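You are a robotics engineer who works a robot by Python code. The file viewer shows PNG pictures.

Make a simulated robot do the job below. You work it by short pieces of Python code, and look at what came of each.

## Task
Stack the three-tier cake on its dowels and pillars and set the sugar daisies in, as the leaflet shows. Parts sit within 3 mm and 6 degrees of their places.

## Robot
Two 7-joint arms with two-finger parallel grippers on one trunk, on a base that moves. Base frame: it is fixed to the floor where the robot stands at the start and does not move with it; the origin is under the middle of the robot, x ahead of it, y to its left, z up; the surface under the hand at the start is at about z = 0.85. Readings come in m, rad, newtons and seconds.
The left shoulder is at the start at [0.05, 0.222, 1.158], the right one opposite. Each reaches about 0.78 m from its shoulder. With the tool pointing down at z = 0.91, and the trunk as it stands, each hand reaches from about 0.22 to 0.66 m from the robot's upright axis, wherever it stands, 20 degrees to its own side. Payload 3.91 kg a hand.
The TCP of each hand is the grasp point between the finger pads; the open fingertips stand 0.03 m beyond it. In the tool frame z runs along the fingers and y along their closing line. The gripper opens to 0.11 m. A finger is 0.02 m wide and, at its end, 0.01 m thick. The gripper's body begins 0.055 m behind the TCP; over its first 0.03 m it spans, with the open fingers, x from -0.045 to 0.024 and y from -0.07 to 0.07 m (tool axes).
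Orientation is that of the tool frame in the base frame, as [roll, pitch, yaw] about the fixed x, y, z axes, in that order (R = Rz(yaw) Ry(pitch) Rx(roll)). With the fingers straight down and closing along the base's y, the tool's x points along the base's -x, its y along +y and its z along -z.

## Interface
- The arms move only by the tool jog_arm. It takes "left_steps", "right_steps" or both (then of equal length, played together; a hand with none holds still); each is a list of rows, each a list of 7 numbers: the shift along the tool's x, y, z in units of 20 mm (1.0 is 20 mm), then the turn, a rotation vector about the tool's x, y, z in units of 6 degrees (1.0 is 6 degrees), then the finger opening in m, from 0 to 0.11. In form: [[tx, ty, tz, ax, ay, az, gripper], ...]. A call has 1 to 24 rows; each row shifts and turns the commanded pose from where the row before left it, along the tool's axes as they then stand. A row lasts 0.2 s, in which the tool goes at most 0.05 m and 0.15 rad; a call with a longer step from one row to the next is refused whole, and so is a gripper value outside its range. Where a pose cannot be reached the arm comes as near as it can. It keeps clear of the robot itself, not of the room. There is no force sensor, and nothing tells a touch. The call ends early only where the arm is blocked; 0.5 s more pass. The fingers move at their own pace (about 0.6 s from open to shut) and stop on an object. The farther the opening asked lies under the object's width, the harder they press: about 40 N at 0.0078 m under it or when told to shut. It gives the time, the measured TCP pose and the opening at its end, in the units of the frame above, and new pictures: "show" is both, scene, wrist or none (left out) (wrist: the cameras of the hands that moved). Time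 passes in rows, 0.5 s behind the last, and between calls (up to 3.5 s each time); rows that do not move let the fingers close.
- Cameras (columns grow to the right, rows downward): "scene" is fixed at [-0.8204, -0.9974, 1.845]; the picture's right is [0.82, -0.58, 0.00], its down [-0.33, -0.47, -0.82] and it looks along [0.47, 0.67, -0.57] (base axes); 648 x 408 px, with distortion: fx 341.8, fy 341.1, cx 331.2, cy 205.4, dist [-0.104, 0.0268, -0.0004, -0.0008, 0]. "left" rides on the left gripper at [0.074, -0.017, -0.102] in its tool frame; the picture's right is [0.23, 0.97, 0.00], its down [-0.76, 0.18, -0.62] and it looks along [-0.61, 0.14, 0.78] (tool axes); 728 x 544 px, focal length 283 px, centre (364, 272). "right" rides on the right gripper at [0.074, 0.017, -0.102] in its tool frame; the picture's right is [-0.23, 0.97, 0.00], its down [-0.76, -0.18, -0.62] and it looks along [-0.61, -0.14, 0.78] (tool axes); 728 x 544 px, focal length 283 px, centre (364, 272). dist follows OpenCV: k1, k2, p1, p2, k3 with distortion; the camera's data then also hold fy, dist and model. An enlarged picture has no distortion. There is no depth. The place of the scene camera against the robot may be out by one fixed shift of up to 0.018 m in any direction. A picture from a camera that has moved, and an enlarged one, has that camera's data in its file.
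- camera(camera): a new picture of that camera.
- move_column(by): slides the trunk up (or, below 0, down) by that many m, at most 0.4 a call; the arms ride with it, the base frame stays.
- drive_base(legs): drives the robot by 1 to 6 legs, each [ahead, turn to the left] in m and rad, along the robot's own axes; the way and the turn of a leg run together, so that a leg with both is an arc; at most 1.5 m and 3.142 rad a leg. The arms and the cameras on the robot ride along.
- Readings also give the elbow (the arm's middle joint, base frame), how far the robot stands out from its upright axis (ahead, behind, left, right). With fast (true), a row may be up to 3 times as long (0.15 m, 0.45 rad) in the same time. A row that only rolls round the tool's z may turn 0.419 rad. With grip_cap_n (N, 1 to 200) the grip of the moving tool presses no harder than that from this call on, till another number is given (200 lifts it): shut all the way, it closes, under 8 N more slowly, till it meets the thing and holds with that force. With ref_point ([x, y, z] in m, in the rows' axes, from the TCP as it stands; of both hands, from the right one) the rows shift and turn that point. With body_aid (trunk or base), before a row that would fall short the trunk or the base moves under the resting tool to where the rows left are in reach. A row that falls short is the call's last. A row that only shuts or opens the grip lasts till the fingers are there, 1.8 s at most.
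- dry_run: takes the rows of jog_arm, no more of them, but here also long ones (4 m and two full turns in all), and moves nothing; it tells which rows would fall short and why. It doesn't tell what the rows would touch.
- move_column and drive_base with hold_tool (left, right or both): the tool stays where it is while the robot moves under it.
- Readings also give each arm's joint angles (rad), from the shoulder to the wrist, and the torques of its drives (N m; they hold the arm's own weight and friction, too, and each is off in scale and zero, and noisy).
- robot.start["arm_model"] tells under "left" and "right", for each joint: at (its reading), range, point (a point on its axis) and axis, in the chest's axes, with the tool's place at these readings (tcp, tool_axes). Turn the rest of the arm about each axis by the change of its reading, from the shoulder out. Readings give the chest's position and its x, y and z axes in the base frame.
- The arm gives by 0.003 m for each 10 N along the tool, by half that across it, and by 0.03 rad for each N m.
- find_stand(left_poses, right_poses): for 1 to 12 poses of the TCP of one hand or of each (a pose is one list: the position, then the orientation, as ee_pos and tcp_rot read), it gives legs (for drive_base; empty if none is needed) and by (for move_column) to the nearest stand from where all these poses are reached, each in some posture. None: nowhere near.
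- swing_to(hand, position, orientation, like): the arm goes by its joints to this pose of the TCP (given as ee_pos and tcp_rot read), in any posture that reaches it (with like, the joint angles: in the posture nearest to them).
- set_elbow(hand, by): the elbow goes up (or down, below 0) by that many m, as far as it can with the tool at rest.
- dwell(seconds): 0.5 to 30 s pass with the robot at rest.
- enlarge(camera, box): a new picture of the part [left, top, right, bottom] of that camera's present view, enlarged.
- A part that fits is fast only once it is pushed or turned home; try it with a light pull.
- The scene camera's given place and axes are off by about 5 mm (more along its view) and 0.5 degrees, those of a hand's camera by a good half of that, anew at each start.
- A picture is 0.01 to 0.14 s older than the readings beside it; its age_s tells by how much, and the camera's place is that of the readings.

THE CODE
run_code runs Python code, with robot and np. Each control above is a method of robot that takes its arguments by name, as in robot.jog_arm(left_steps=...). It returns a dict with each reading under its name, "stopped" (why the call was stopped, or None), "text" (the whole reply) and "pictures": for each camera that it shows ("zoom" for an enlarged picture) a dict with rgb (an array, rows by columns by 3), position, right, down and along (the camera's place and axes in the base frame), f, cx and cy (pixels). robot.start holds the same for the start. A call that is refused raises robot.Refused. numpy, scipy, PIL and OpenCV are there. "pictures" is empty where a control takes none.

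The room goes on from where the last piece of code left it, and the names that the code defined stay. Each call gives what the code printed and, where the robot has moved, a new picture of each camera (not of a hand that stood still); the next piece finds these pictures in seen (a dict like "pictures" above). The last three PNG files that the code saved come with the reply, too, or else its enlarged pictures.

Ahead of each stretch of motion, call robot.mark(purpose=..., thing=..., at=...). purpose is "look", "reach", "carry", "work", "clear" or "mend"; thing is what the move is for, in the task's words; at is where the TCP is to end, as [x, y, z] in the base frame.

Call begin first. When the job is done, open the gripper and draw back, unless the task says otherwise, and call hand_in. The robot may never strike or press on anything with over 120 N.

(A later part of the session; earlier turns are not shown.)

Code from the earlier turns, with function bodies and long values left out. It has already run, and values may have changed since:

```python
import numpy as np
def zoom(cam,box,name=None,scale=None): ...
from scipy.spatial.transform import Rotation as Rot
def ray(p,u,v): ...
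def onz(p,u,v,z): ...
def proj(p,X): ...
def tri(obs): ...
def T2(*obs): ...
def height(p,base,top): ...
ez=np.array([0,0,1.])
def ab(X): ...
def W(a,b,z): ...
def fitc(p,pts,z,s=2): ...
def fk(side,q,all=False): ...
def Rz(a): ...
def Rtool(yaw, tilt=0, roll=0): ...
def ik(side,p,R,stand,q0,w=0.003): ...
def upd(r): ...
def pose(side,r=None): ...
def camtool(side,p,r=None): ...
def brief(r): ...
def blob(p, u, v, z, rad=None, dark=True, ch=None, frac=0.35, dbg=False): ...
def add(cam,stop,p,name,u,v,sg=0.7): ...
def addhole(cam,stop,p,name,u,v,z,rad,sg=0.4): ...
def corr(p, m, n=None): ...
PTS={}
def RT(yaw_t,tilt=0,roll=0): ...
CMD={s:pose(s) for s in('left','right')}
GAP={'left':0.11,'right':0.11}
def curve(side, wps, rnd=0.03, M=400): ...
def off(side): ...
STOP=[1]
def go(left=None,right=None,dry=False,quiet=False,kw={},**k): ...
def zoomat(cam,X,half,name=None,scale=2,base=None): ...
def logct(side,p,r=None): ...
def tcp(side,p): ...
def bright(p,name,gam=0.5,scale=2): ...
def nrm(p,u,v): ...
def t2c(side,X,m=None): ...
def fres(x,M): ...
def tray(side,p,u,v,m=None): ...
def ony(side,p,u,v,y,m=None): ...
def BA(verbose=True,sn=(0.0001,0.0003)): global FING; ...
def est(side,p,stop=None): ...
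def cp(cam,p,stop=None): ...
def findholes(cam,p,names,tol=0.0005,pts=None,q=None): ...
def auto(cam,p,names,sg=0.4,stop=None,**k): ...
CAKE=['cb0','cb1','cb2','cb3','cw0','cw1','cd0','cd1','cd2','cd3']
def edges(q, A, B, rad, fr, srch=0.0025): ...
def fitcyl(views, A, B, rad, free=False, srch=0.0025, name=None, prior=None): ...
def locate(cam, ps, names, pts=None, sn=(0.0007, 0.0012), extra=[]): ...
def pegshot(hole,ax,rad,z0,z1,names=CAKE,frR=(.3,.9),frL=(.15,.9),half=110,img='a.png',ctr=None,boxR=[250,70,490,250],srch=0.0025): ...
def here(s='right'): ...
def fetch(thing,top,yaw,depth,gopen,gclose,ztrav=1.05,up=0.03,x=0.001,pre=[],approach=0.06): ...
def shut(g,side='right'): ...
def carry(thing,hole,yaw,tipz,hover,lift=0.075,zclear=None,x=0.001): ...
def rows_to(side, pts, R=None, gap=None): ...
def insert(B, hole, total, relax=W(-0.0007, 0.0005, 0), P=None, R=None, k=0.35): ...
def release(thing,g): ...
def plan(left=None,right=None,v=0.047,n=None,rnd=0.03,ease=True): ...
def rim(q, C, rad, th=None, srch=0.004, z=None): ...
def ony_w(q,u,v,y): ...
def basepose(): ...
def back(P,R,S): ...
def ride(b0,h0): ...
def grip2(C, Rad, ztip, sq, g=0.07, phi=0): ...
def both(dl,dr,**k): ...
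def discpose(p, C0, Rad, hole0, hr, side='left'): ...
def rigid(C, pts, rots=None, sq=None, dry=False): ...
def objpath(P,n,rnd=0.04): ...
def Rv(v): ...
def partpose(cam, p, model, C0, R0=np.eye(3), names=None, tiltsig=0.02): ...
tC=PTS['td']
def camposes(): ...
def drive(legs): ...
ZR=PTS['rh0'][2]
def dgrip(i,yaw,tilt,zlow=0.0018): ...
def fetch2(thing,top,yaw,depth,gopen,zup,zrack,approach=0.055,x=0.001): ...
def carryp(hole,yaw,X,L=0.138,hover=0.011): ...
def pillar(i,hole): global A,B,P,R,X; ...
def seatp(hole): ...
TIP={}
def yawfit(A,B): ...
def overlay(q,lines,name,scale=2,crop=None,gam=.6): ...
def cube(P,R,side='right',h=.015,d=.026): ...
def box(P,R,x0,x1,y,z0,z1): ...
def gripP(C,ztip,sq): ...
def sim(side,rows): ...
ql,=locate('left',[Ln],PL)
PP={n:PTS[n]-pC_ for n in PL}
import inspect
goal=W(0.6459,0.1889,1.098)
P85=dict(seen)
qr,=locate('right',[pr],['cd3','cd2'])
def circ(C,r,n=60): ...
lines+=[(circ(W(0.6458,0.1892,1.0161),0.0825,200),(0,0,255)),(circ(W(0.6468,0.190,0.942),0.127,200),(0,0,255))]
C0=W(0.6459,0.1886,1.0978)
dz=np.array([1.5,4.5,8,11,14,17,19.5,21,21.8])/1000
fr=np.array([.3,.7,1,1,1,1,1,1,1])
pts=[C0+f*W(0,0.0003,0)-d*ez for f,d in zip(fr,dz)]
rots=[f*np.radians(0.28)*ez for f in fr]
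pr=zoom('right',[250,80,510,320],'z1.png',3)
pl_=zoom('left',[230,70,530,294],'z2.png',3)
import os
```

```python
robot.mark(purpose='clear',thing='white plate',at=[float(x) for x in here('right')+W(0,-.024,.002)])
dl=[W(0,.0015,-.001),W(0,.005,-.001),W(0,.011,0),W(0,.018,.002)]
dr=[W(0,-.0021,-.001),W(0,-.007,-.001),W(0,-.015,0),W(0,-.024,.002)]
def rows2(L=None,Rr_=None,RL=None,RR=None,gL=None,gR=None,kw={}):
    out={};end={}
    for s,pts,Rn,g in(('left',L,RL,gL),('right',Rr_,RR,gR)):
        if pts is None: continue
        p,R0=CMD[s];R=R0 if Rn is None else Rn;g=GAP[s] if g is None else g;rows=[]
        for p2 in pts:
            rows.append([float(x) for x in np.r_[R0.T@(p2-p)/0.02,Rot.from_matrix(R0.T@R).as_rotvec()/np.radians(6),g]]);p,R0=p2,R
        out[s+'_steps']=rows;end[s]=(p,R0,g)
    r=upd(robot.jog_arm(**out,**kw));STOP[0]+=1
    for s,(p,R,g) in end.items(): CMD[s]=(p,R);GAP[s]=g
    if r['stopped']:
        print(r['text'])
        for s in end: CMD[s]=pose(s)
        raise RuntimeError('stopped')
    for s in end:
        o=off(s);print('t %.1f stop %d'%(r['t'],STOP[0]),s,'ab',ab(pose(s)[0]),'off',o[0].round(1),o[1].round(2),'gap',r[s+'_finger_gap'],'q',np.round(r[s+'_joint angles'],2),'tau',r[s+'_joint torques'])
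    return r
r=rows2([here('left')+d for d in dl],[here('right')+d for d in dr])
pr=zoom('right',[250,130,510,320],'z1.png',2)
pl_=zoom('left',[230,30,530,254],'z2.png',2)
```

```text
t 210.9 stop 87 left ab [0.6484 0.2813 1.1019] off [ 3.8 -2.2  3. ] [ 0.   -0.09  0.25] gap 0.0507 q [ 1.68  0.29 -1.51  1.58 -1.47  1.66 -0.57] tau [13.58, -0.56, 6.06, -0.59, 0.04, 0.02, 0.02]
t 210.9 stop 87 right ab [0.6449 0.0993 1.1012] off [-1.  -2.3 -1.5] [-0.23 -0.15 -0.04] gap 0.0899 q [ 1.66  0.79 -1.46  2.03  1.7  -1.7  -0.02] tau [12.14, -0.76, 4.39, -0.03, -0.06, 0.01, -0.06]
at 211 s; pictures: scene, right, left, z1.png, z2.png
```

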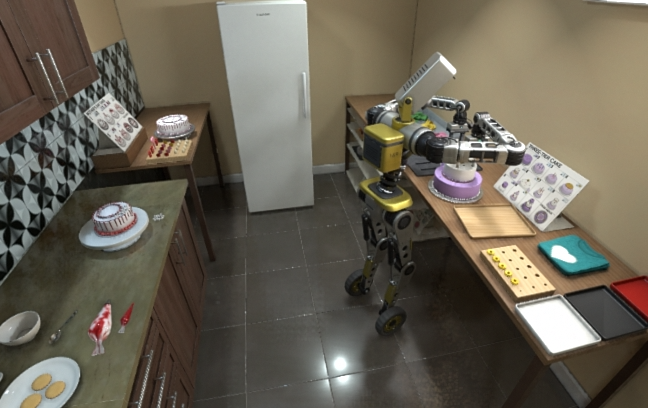

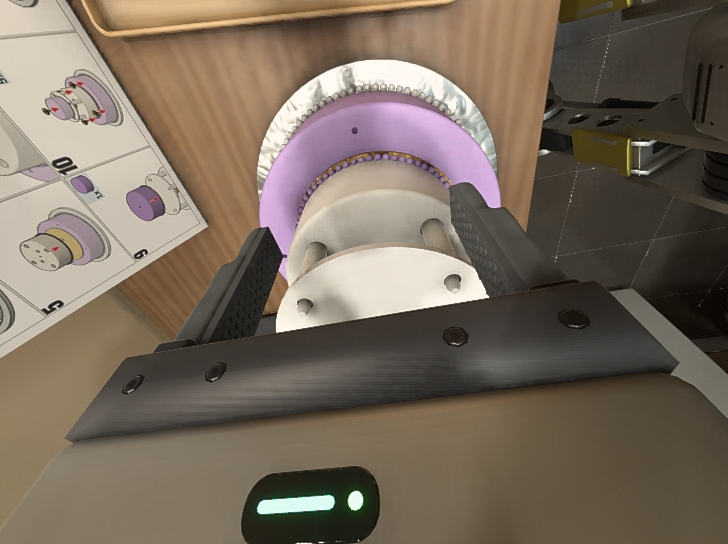

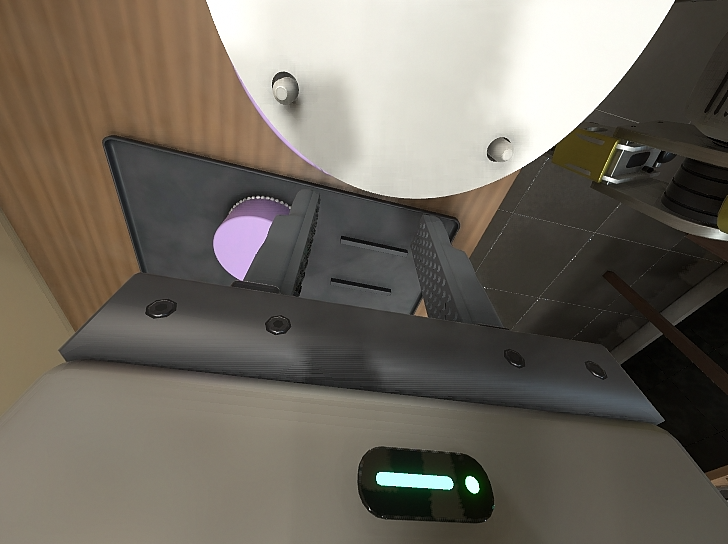

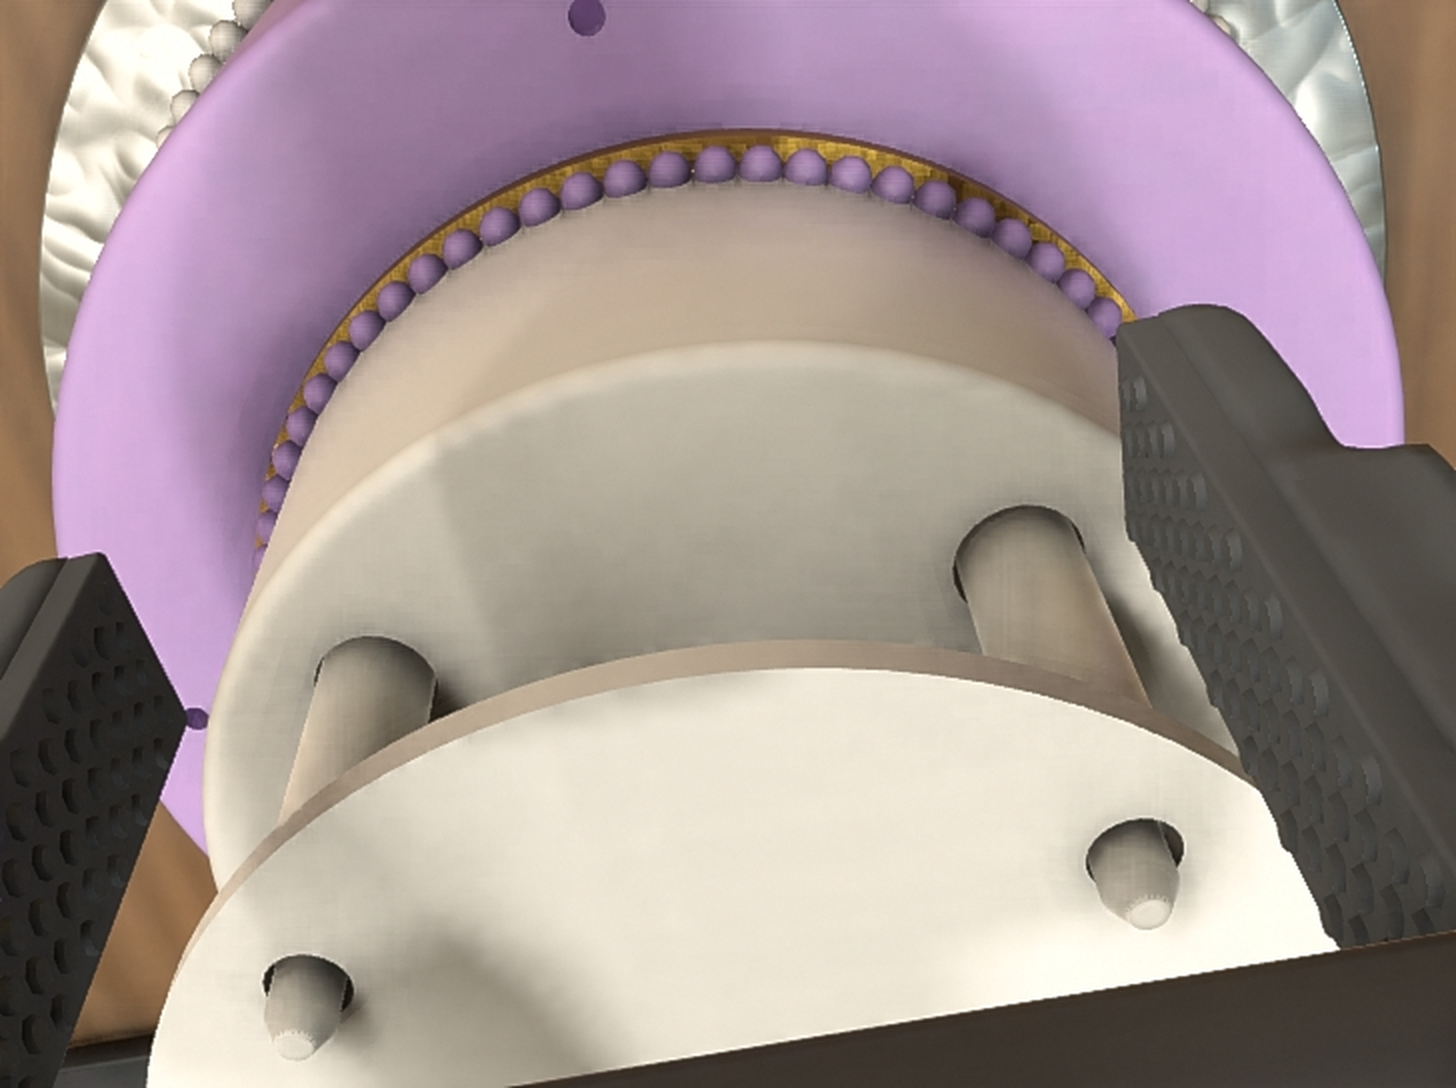

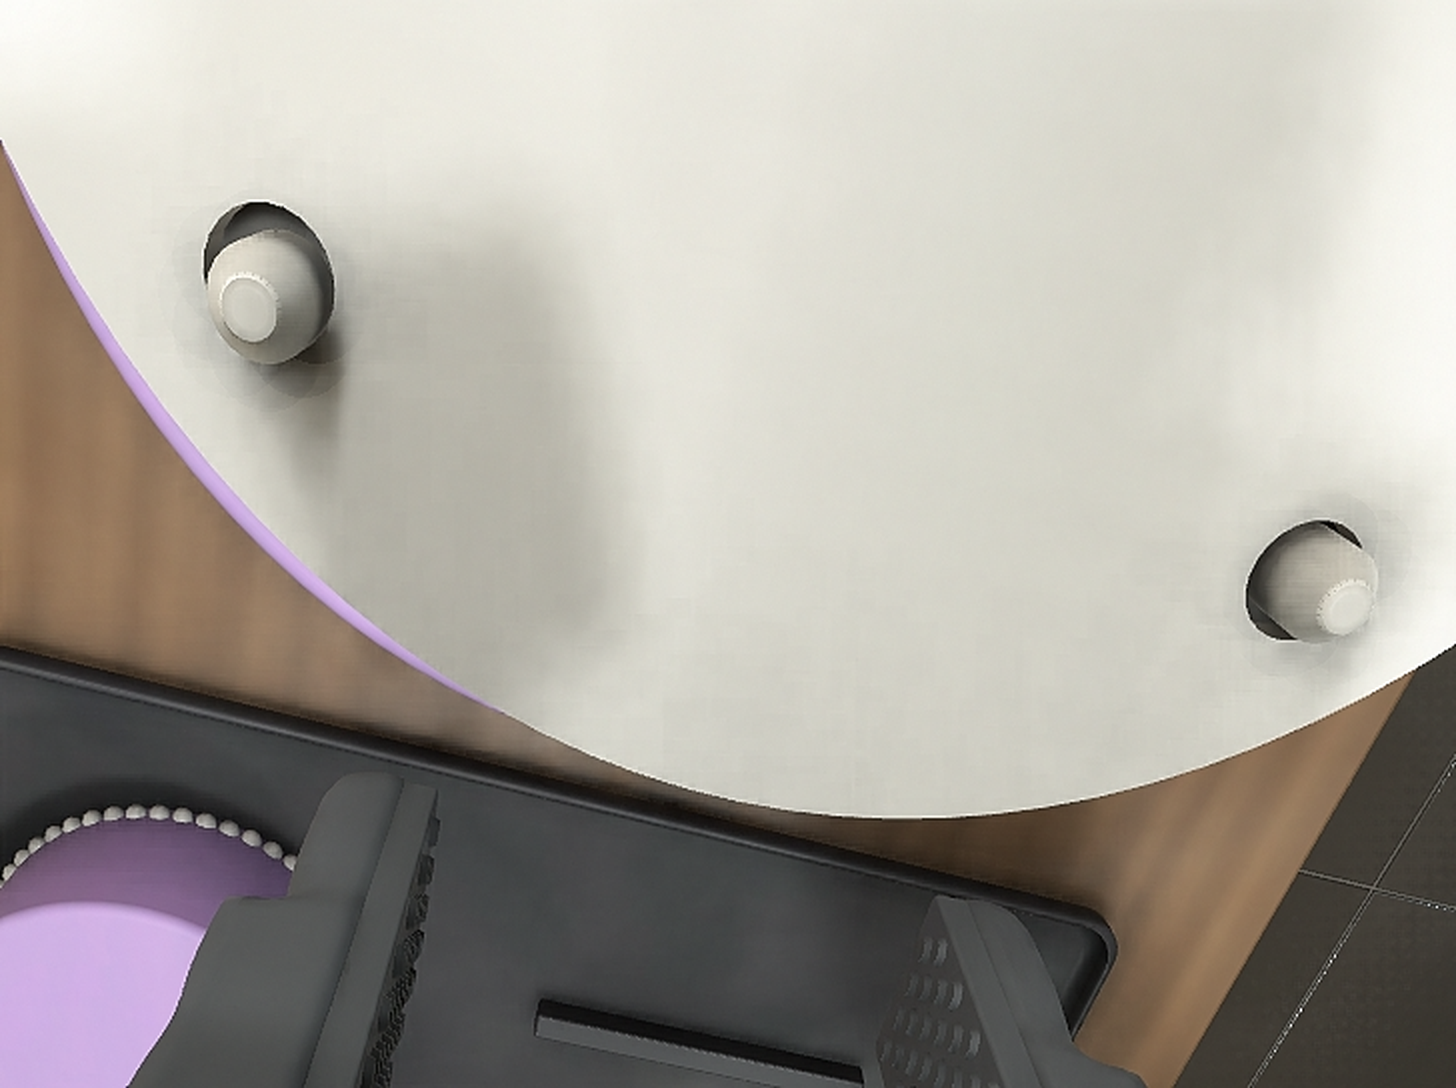

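```python
pR_=robot.camera(camera='right')['pictures']['right'];pL_=robot.camera(camera='left')['pictures']['left']
qr,=locate('right',[pr,zoom('right',[300,100,420,190])],['cd3'])
ql=cp('left',pl_)
Cp=W(0.6459,0.1889,1.0761)
for q,th in((qr,np.arange(-150,-45,3.)),(ql,np.arange(30,150,3.))):
    C,r_,e=rim(q,Cp,0.076,th,0.002);o=q['position'];C2=o+(C-o)*0.076/r_
    print(ab(C),r_,e,ab(C2))
# spigot tips and hole rims by hand-picked pixels
for q,u,v,k in((qr,297/2,1046/2,'3'),(qr,1149/2,913/2,'0'),(ql,248/2,308/2,'2'),(ql,1347/2,608/2,'1')):
    print(k,ab(onz(q,u,v,1.0842)),ab(TIP[k]))
for q,u,v,k in((qr,308/2,987/2,'3'),(qr,1135/2,855/2,'0'),(ql,269/2,272/2,'2'),(ql,1306/2,580/2,'1')):
    print('hole',k,ab(onz(q,u,v,1.0761)))
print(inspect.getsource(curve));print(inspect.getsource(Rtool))
print(ZR,[ab(PTS['rc%d'%i]) for i in range(5)],[ab(PTS['cd%d'%i]) for i in range(4)])
print(robot.dwell.__doc__)
print(r['text'])
```

```text
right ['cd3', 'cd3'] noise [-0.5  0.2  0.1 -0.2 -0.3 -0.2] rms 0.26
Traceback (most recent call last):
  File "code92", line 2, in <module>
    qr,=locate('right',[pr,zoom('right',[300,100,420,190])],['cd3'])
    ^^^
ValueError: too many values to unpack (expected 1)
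at 211 s; pictures: 362_zoom.png
```

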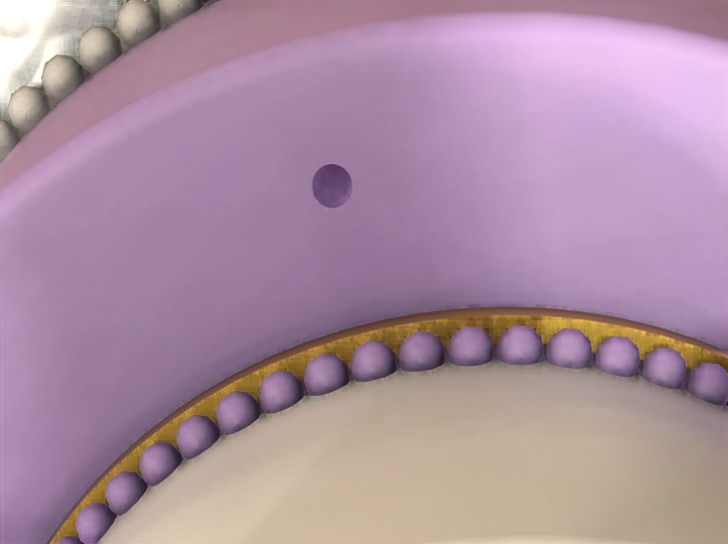

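```python
qr=cp('right',pr);ql=cp('left',pl_)
Cp=W(0.6459,0.1889,1.0761)
for q,th in((qr,np.arange(-150,-45,3.)),(ql,np.arange(30,150,3.))):
    C,r_,e=rim(q,Cp,0.076,th,0.002);o=q['position'];C2=o+(C-o)*0.076/r_
    print(ab(C),r_,e,ab(C2))
for q,u,v,k in((qr,297/2,1046/2,'3'),(qr,1149/2,913/2,'0'),(ql,248/2,308/2,'2'),(ql,1347/2,608/2,'1')):
    print(k,ab(onz(q,u,v,1.0842)),ab(TIP[k]))
for q,u,v,k in((qr,308/2,987/2,'3'),(qr,1135/2,855/2,'0'),(ql,269/2,272/2,'2'),(ql,1306/2,580/2,'1')):
    print('hole',k,ab(onz(q,u,v,1.0761)))
print(ZR,[ab(PTS['rc%d'%i]) for i in range(5)],[ab(PTS['cd%d'%i]) for i in range(4)])
print(r['text'])
```

```text
[0.6457 0.1881 1.0761] 0.07584058344149909 3.611622176862006e-05 [0.6457 0.1884 1.0758]
[0.646  0.1865 1.0761] 0.07789446047932816 0.0001242537621227377 [0.6465 0.1871 1.0791]
3 [0.6896 0.1436 1.0842] [0.6901 0.144  1.0843]
0 [0.6011 0.1447 1.0842] [0.6009 0.1454 1.0844]
2 [0.6897 0.2332 1.0842] [0.6909 0.233  1.084 ]
1 [0.6011 0.2335 1.0842] [0.6016 0.2331 1.0843]
hole 3 [0.6895 0.1429 1.0761]
hole 0 [0.6005 0.1443 1.0761]
hole 2 [0.69   0.2318 1.0761]
hole 1 [0.6014 0.2335 1.0761]
0.8824676293084028 [array([ 0.5122, -0.3542,  0.8926]), array([ 0.5117, -0.3962,  0.8926]), array([ 0.5112, -0.4383,  0.8926]), array([ 0.5109, -0.4802,  0.8926]), array([ 0.5104, -0.5222,  0.8926])] [array([0.5394, 0.1903, 0.9417]), array([0.6471, 0.2971, 0.9417]), array([0.7537, 0.1894, 0.9418]), array([0.646 , 0.0827, 0.9417])]
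t: 210.9
left_ee_pos: [0.7067, -0.0092, 1.1019]
left_tcp_rot: [-3.14, 0.0, -1.984]
left_finger_gap: 0.0507
left_joint angles: [1.676, 0.291, -1.508, 1.576, -1.471, 1.662, -0.571]
left_joint torques: [13.58, -0.56, 6.06, -0.59, 0.04, 0.02, 0.02]
left_elbow: [0.6444, 0.2692, 1.2602]
right_ee_pos: [0.6289, -0.1738, 1.1012]
right_tcp_rot: [-3.139, -0.004, -1.989]
right_finger_gap: 0.0899
right_joint angles: [1.656, 0.787, -1.461, 2.03, 1.698, -1.7, -0.023]
right_joint torques: [12.14, -0.76, 4.39, -0.03, -0.06, 0.01, -0.06]
right_elbow: [0.4885, -0.4254, 1.2512]
left joints allow a turn about the tool's z of: [2.443, -4.014]
right joints allow a turn about the tool's z of: [2.967, -2.967]
trunk travel left (down, up): [-0.475, 0.007]
robot x, y, heading: [0.2656, 0.024, -0.123]
stands out: [0.498, 0.293, 0.346, 0.481]
chest position: [0.2703, 0.0253, 1.231]
chest axes: [[0.9926, -0.1218, 0.0001], [0.1218, 0.9926, 0.0001], [-0.0001, -0.0001, 1.0]]
at 211 s; pictures: none, as the robot has not moved
```

```python
q=cp('left',pL_)
for u,v in((103,140),(140,268),(458,220),(300,182)): print('tray rim',ab(onz(q,u,v,0.866)))
def dgrip(i,yaw,tilt,zlow=0.002,xs=0.003):
    # xs: where the daisy's axis crosses the fingertip edge, toward the low corner
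    R=RT(yaw,tilt);t=np.radians(tilt);xs=xs if tilt else 0
    X=np.r_[PTS['rc%d'%i][:2],ZR+zlow+(0.0098-xs)*np.sin(abs(t))]
    return X-R@np.array([0.001+xs,0,0.029]),R
Pg,Rg=dgrip(0,90,18);print(ab(Pg))
Lw=[(W(.66,.33,1.105),None,.07),(W(.735,.46,1.02),None,.11),(W(.747,.482,.975),None,.11),(W(.747,.482,.901),None,.11)]
Rw=[(W(.635,.03,1.105),None,.085),(Pg+W(0.01,0.02,.075),Rg,.046),(Pg+.022*ez,Rg,.046)]
go(left=Lw,right=Rw,dry=True)
out,end=plan(Lw,Rw)
for (p,R),(p2,R2),r1,r2 in zip(sim('left',out['left_steps']),sim('right',out['right_steps']),out['left_steps'],out['right_steps']): print(ab(p),round(r1[6],3),ab(p2),round(r2[6],3))
```

```text
tray rim [0.9238 0.3581 0.866 ]
tray rim [0.9276 0.5414 0.866 ]
tray rim [0.5012 0.3584 0.866 ]
tray rim [0.7089 0.3553 0.866 ]
[ 0.5122 -0.3593  0.9154]
15 rows; every row is in reach
[0.6482 0.2942 1.1003] 0.055 [0.6433 0.0843 1.1033] 0.089
[0.6555 0.3154 1.102 ] 0.064 [0.6379 0.0498 1.1041] 0.086
[0.6661 0.3396 1.097 ] 0.073 [0.6283 0.0083 1.0981] 0.083
[0.6782 0.3615 1.0844] 0.08 [ 0.6161 -0.0318  1.0858] 0.078
[0.6906 0.383  1.0703] 0.086 [ 0.6039 -0.0719  1.0734] 0.074
[0.703  0.4045 1.0563] 0.093 [ 0.5916 -0.112   1.0609] 0.07
[0.7154 0.426  1.0423] 0.1 [ 0.5794 -0.1521  1.0485] 0.066
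[0.7274 0.4469 1.0277] 0.106 [ 0.5672 -0.1921  1.0361] 0.062
[0.7372 0.4641 1.0086] 0.11 [ 0.5549 -0.2322  1.0236] 0.057
[0.7437 0.476  0.9844] 0.11 [ 0.5427 -0.2723  1.0112] 0.053
[0.7467 0.4814 0.9575] 0.11 [ 0.5305 -0.3123  0.9988] 0.049
[0.747  0.482  0.9335] 0.11 [ 0.5213 -0.3397  0.9806] 0.046
[0.747  0.482  0.9158] 0.11 [ 0.5162 -0.3514  0.9583] 0.046
[0.747 0.482 0.905] 0.11 [ 0.5133 -0.3572  0.943 ] 0.046
[0.747 0.482 0.901] 0.11 [ 0.5122 -0.3593  0.9374] 0.046
at 211 s; pictures: scene
```

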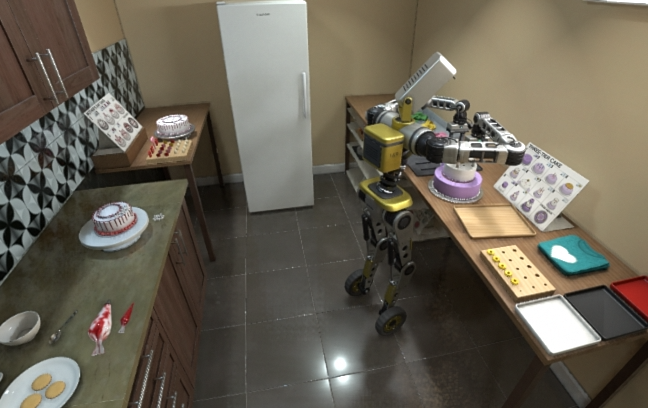

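```python
robot.mark(purpose='reach',thing='top tier',at=[float(x) for x in W(.747,.4447,.901)])
r=go(left=Lw,right=Rw,n=17)
pT=zoom('left',[130,20,600,372],'z1.png',2)
```

```text
t 214.9 stop 88 left ab [0.7484 0.4794 0.9034] off mm [ 1.4 -2.6  2.4] deg [0.34 0.03 0.02] gap 0.1099 q [ 1.34  0.28 -1.61  0.73 -1.65  1.33 -1.4 ] tau [17.43, 0.05, 3.7, 0.38, 0.05, 0.02, 0.05] chest [0.2691, 0.0263, 1.2319]
t 214.9 stop 88 right ab [ 0.5107 -0.3608  0.9357] off mm [-1.5 -1.4 -1.7] deg [0.05 0.03 0.02] gap 0.0456 q [ 1.58  2.26 -1.96  1.74  1.82 -1.28 -1.89] tau [-3.98, -0.18, 4.5, 1.13, 0.2, -0.12, 0.03] chest [0.2691, 0.0263, 1.2319]
at 215 s; pictures: scene, right, left, z1.png
```

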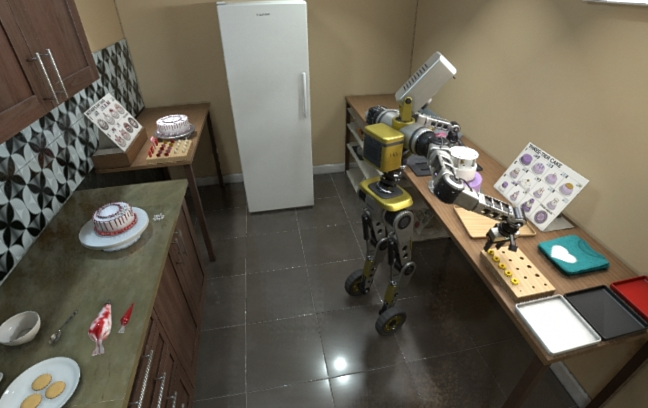

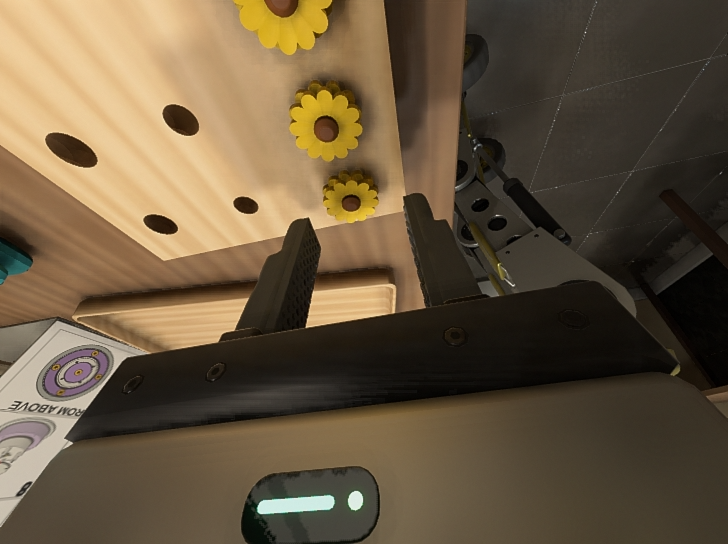

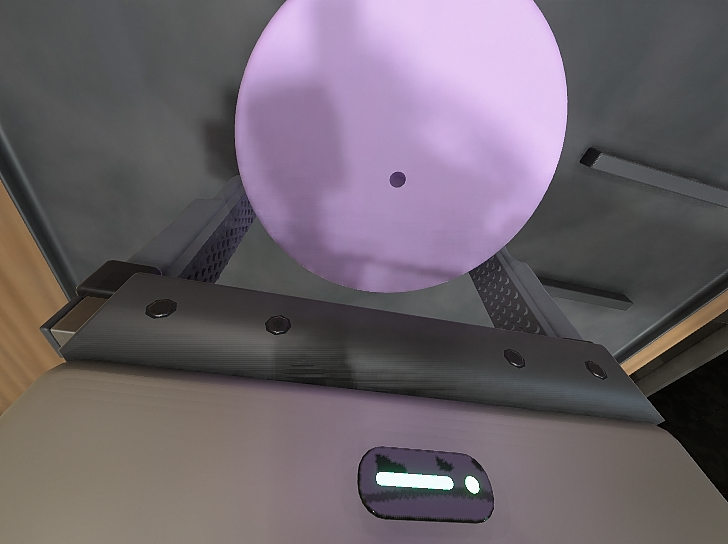

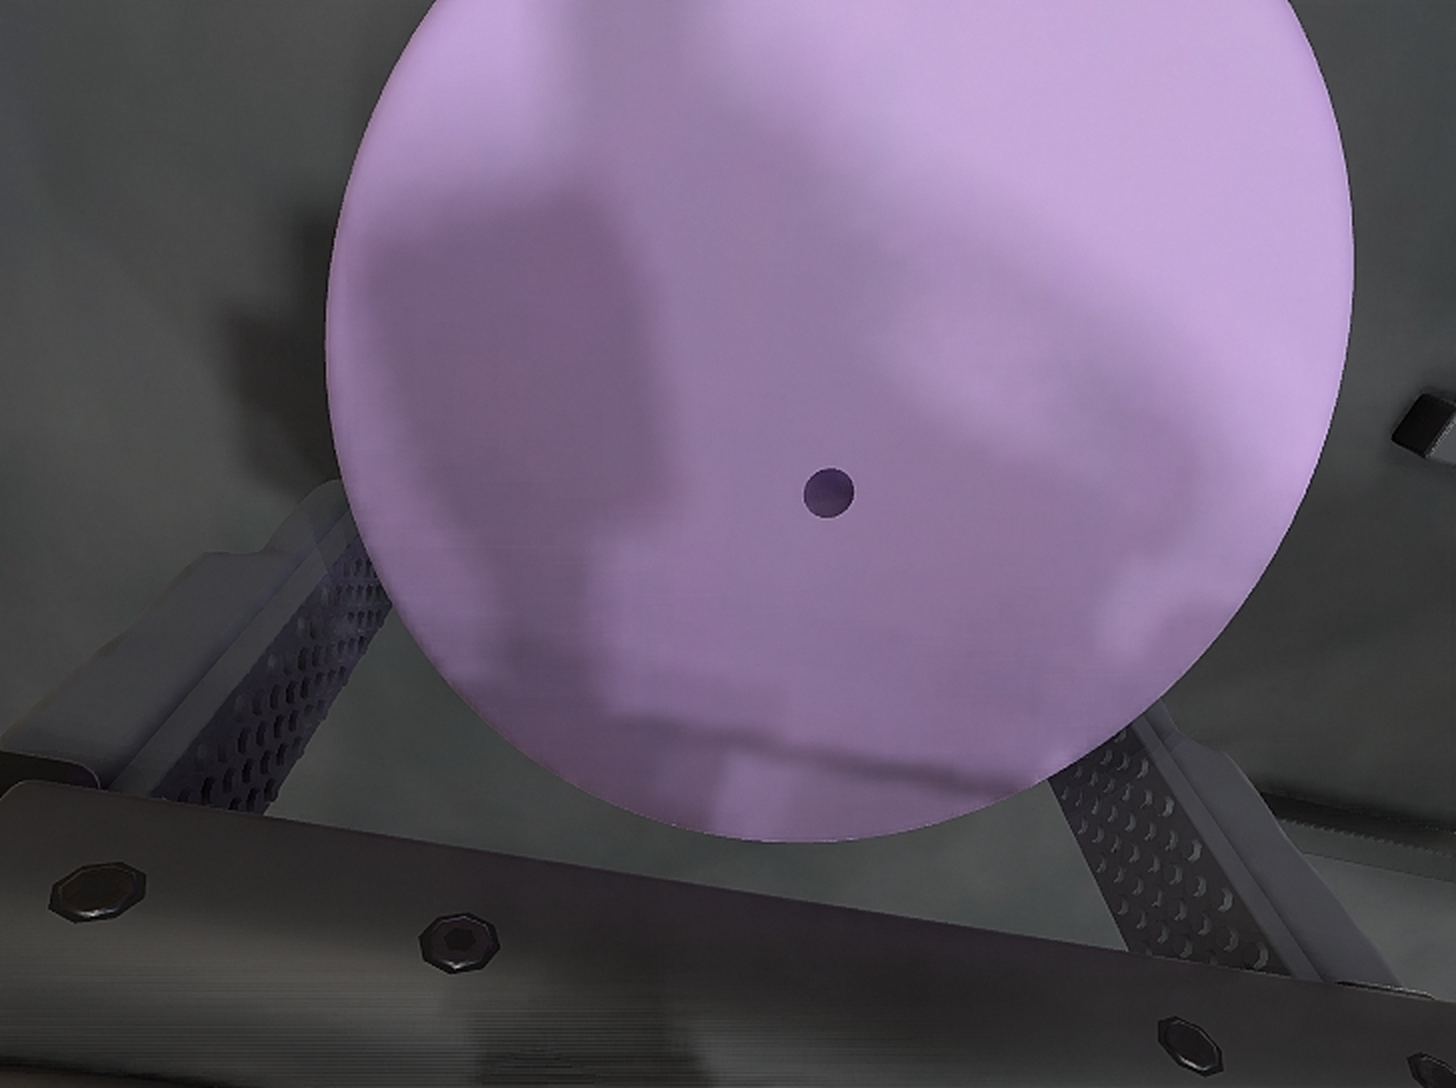

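```python
q=cp('left',pT)
P,R=est('left',pT);print('tcp',ab(P),'cmd',ab(here('left')))
c,rr,ee=blob(q,*proj(q,PTS['td']),0.909,0.0027);H=onz(q,*c,0.909);print('hole',ab(H),rr,ee,'in tool',R.T@(H-P))
for z in (0.909,0.907):
    C,r_,e=rim(q,np.r_[H[:2],z],0.054);print(z,ab(C),r_,e,R.T@(C-P))
zoom('right',[0,320,150,432],'z2.png',1)
zoomat('scene',W(.646,.189,1.03),55,'z3.png',1)
```

```text
tcp [0.7478 0.4816 0.9034] cmd [0.747 0.482 0.901]
hole [0.7472 0.4449 0.909 ] 0.0027698172490535017 2.1201713588264422e-05 in tool [ 0.0367  0.0008 -0.0058]
0.909 [0.7475 0.4444 0.909 ] 0.05281803000450405 5.284747168565751e-05 [ 0.0372  0.0005 -0.0058]
0.907 [0.7471 0.4451 0.907 ] 0.053935255413088336 5.4971717963727545e-05 [ 0.0365  0.0009 -0.0038]
at 215 s; pictures: z2.png, z3.png
```

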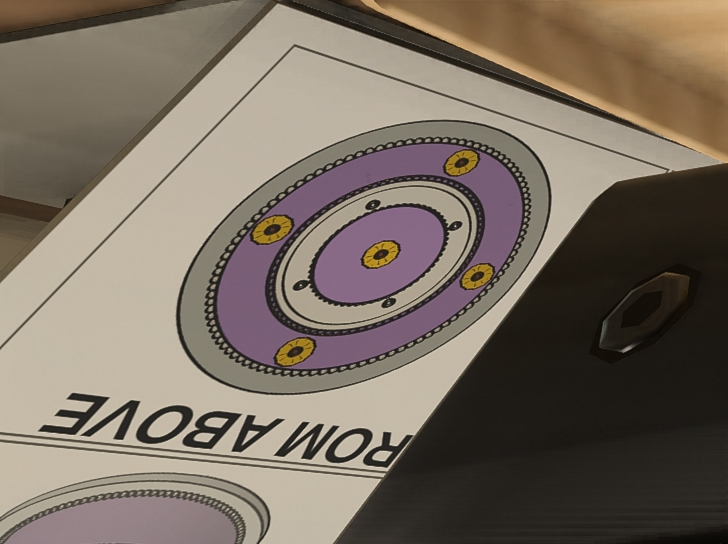

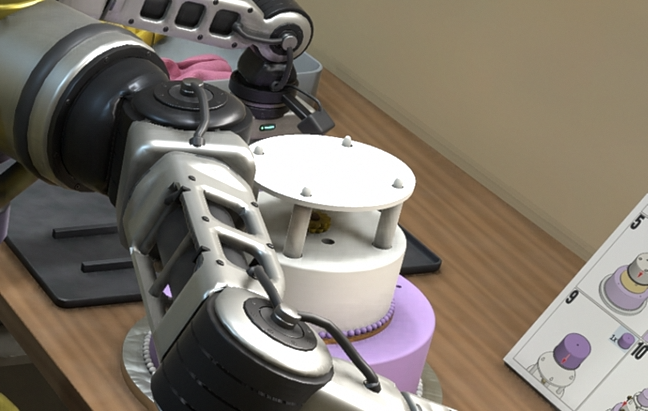

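```python
p0=here('left');p1=W(0.7467,0.4450,0.9005)
r=rows2([p0+(p1-p0)*f for f in (.25,.58,.85,1)])
pT=zoom('left',[130,60,600,412],'z1.png',1.5)
q=cp('left',pT);P,R=est('left',pT);print('tcp',ab(P))
c,rr,ee=blob(q,*proj(q,PTS['td']),0.909,0.0027);H=onz(q,*c,0.909);print('hole',ab(H),rr,ee,'in tool',R.T@(H-P))
```

```text
t 216.2 stop 89 left ab [0.7488 0.4432 0.9028] off [ 2.1 -1.8  2.3] [0.34 0.03 0.02] gap 0.1099 q [ 1.34  0.24 -1.62  0.79 -1.66  1.33 -1.3 ] tau [17.09, -0.26, 3.66, 0.51, 0.0, -0.09, 0.02]
tcp [0.7478 0.4443 0.9026]
hole [0.7469 0.4441 0.909 ] 0.0027586243100823395 2.9656380168992507e-05 in tool [ 0.0002  0.0009 -0.0064]
at 216 s; pictures: scene, left, z1.png
```

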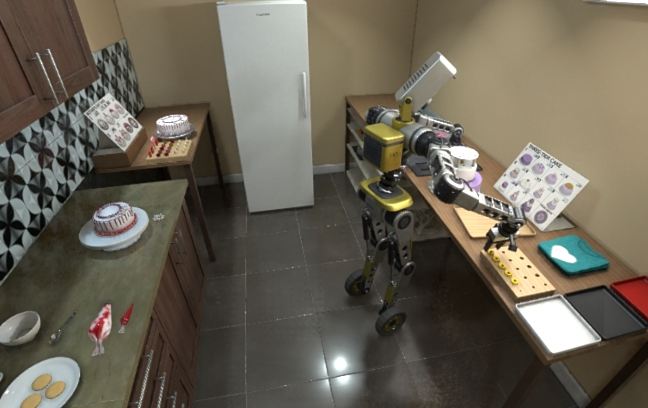

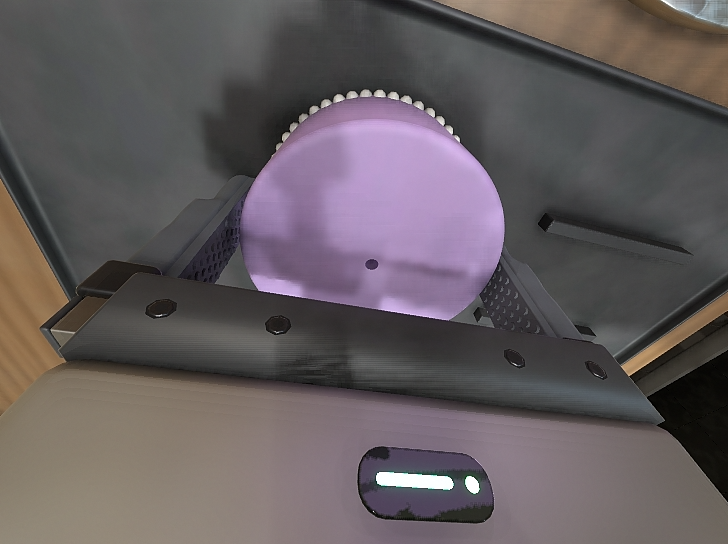

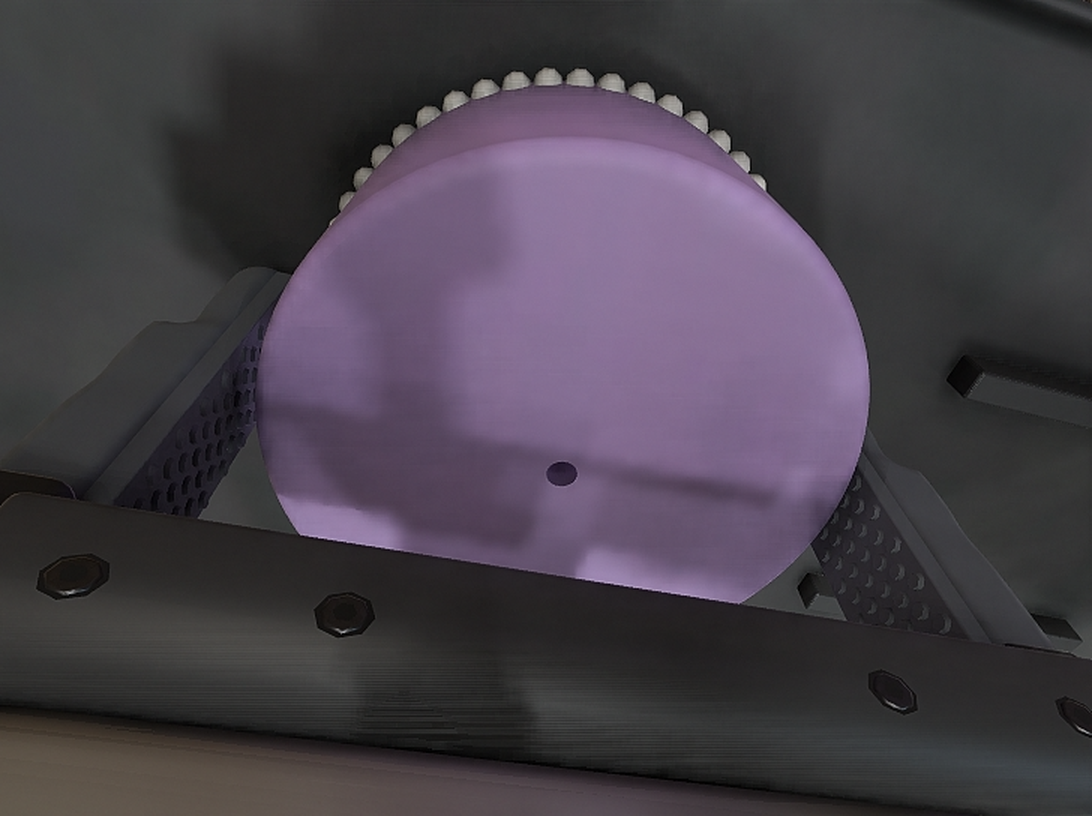

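```python
r=go(left=[(None,None,0.0)],n=1,kw=dict(grip_cap_n=20))
pT=zoom('left',[130,60,600,412],'z1.png',1.5)
q=cp('left',pT);P,R=est('left',pT);print('tcp',ab(P))
c,rr,ee=blob(q,*proj(q,PTS['td']),0.909,0.0027);H=onz(q,*c,0.909);hT=R.T@(H-P);print('hole',ab(H),rr,ee,'in tool',hT)
```

```text
t 216.9 stop 90 left ab [0.7489 0.4433 0.9028] off mm [ 2.2 -1.7  2.3] deg [-0.12  0.15  0.07] gap 0.1076 q [ 1.33  0.25 -1.62  0.79 -1.66  1.33 -1.3 ] tau [16.82, -0.12, 3.61, 0.49, 0.0, 0.03, 0.06] chest [0.2692, 0.0263, 1.2319]
tcp [0.749  0.4444 0.9028]
hole [0.7491 0.4444 0.909 ] 0.002747818506656208 3.073966961556125e-05 in tool [ 0.0001 -0.0001 -0.0062]
at 217 s; pictures: scene, z1.png
```

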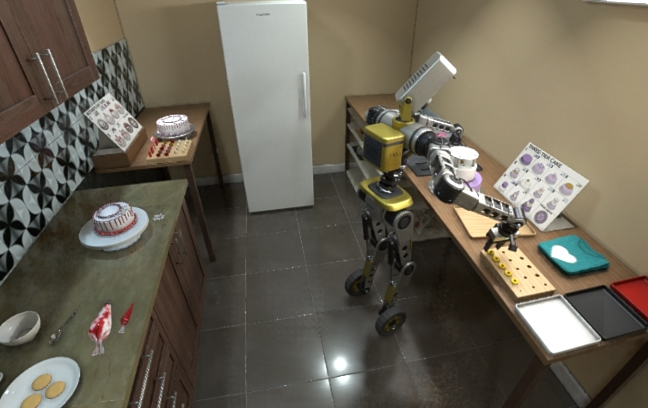

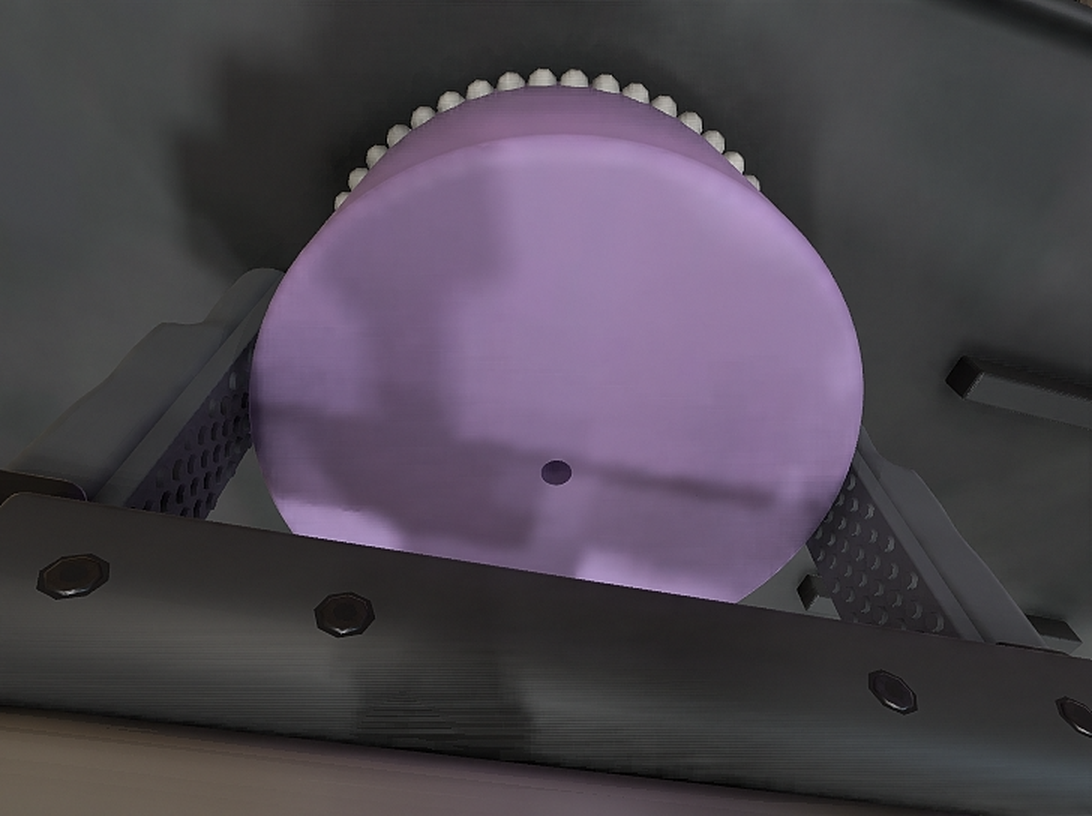

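```python
Lw=[(W(.747,.445,.98),None),(W(.715,.365,1.165),None),(W(.646,.189,1.172),None),(W(.646,.189,1.140),None)]
go(left=Lw,dry=True,n=20)
out,end=plan(Lw,n=20)
print([tuple(ab(p).round(3)) for p,R in sim('left',out['left_steps'])][-10:])
robot.mark(purpose='carry',thing='top tier',at=[float(x) for x in W(.646,.189,1.125)])
r=go(left=Lw,n=20)
pT=zoom('left',[160,20,600,349],'z1.png',2)
zoomat('scene',W(.646,.189,1.08),55,'z3.png',1)
```

```text
20 rows; every row is in reach
[(np.float64(0.709), np.float64(0.349), np.float64(1.164)), (np.float64(0.698), np.float64(0.323), np.float64(1.167)), (np.float64(0.688), np.float64(0.296), np.float64(1.168)), (np.float64(0.677), np.float64(0.268), np.float64(1.169)), (np.float64(0.666), np.float64(0.241), np.float64(1.17)), (np.float64(0.656), np.float64(0.214), np.float64(1.171)), (np.float64(0.649), np.float64(0.196), np.float64(1.165)), (np.float64(0.646), np.float64(0.19), np.float64(1.154)), (np.float64(0.646), np.float64(0.189), np.float64(1.144)), (np.float64(0.646), np.float64(0.189), np.float64(1.14))]
t 221.2 stop 91 left ab [0.6488 0.1871 1.1407] off mm [ 2.8 -1.9  0.7] deg [-0.12  0.15  0.07] gap 0.1076 q [ 1.74  0.01 -1.45  1.39 -1.42  1.72 -0.46] tau [14.44, 1.08, 6.53, -0.7, -0.02, -0.11, -0.02] chest [0.2693, 0.0263, 1.2319]
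at 221 s; pictures: scene, left, z1.png, z3.png
```

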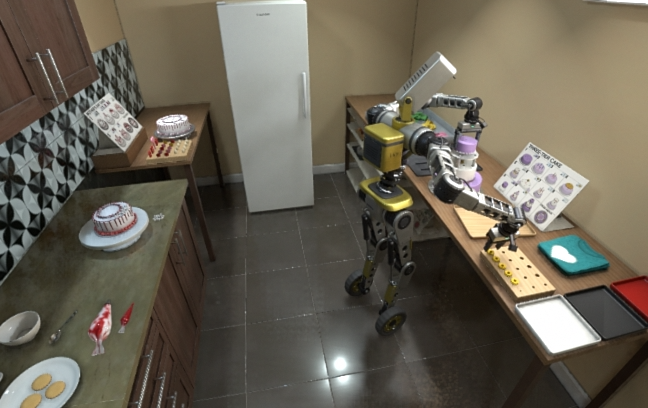

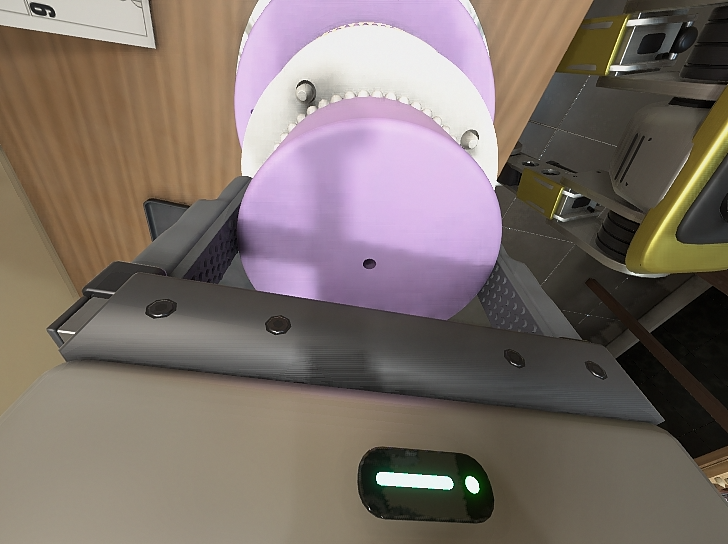

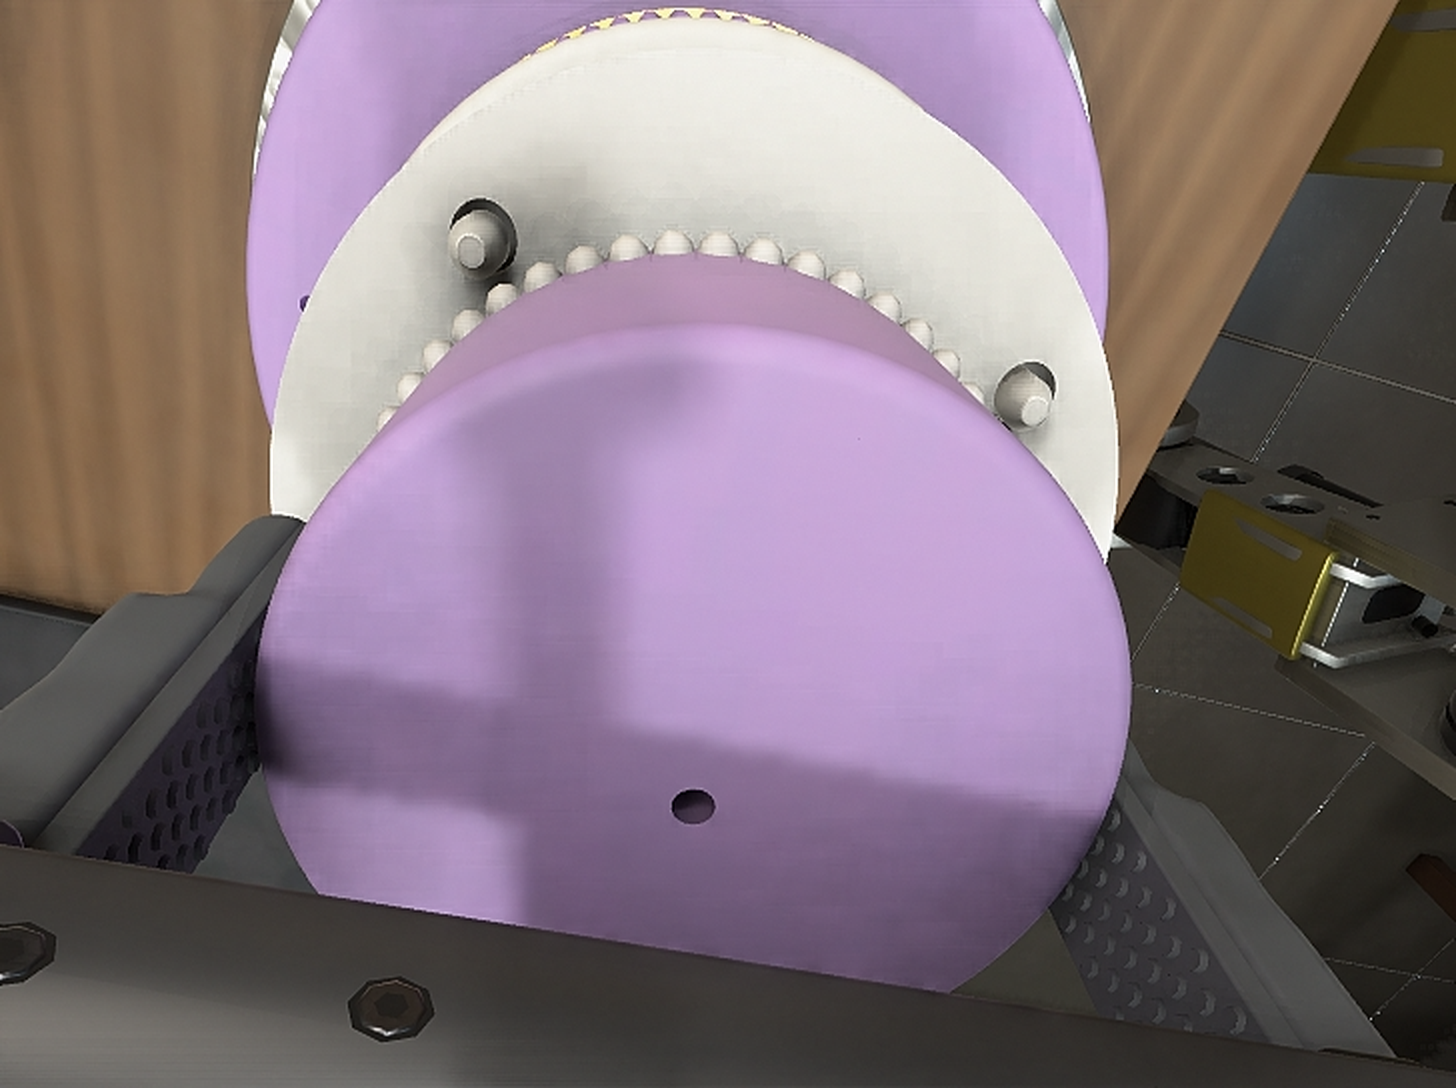

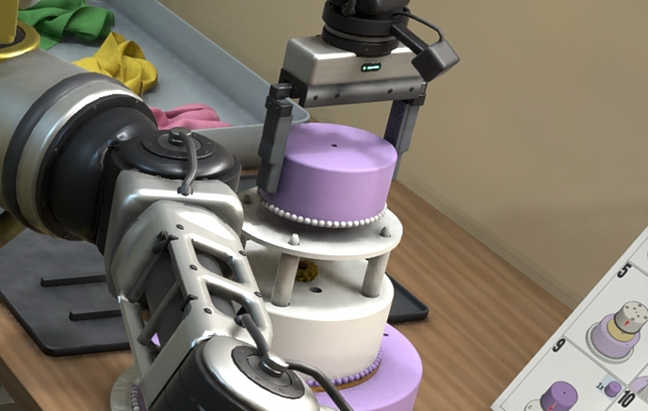

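```python
q=cp('left',pT);P,R=est('left',pT);print('tcp',ab(P))
zt=(P+R@hT)[2]
c,rr,ee=blob(q,*proj(q,P+R@hT),zt,0.0027);H=onz(q,*c,zt);print('hole',ab(H),rr,ee,'in tool',R.T@(H-P))
th=np.r_[np.arange(-175,-140,1.5),np.arange(-40,-5,1.5)]
C,r_,e=rim(q,W(.6457,.1885,1.076),0.076,th,0.002);print('plate',ab(C),r_,e)
for u,v,k in((469/2,250/2,'3'),(1034/2,410/2,'0')): print(k,ab(onz(q,u,v,1.0842)),ab(TIP[k]))
for u,v,k in((483/2,234/2,'3'),(1025/2,393/2,'0')): print('hole',k,ab(onz(q,u,v,1.0761)))
overlay(q,[(circ(C,r_,200),(255,0,0)),(circ(H-0.002*ez,.054,200),(0,255,0)),(circ(H-0.055*ez,.054,200),(0,255,0)),(circ(W(.6468,.190,.9417),.127,200),(0,0,255))],'z2.png',2,gam=1)
```

```text
tcp [0.6475 0.1885 1.1413]
hole [0.6475 0.1884 1.1475] 0.0027449330084126236 2.9380347236418946e-05 in tool [ 0.0001 -0.0001 -0.0062]
plate [0.6454 0.1889 1.076 ] 0.07631656554922099 4.83887100405575e-05
3 [0.6903 0.1442 1.0842] [0.6901 0.144  1.0843]
0 [0.6009 0.1453 1.0842] [0.6009 0.1454 1.0844]
hole 3 [0.6897 0.1429 1.0761]
hole 0 [0.6002 0.1445 1.0761]
at 221 s; pictures: z2.png
```

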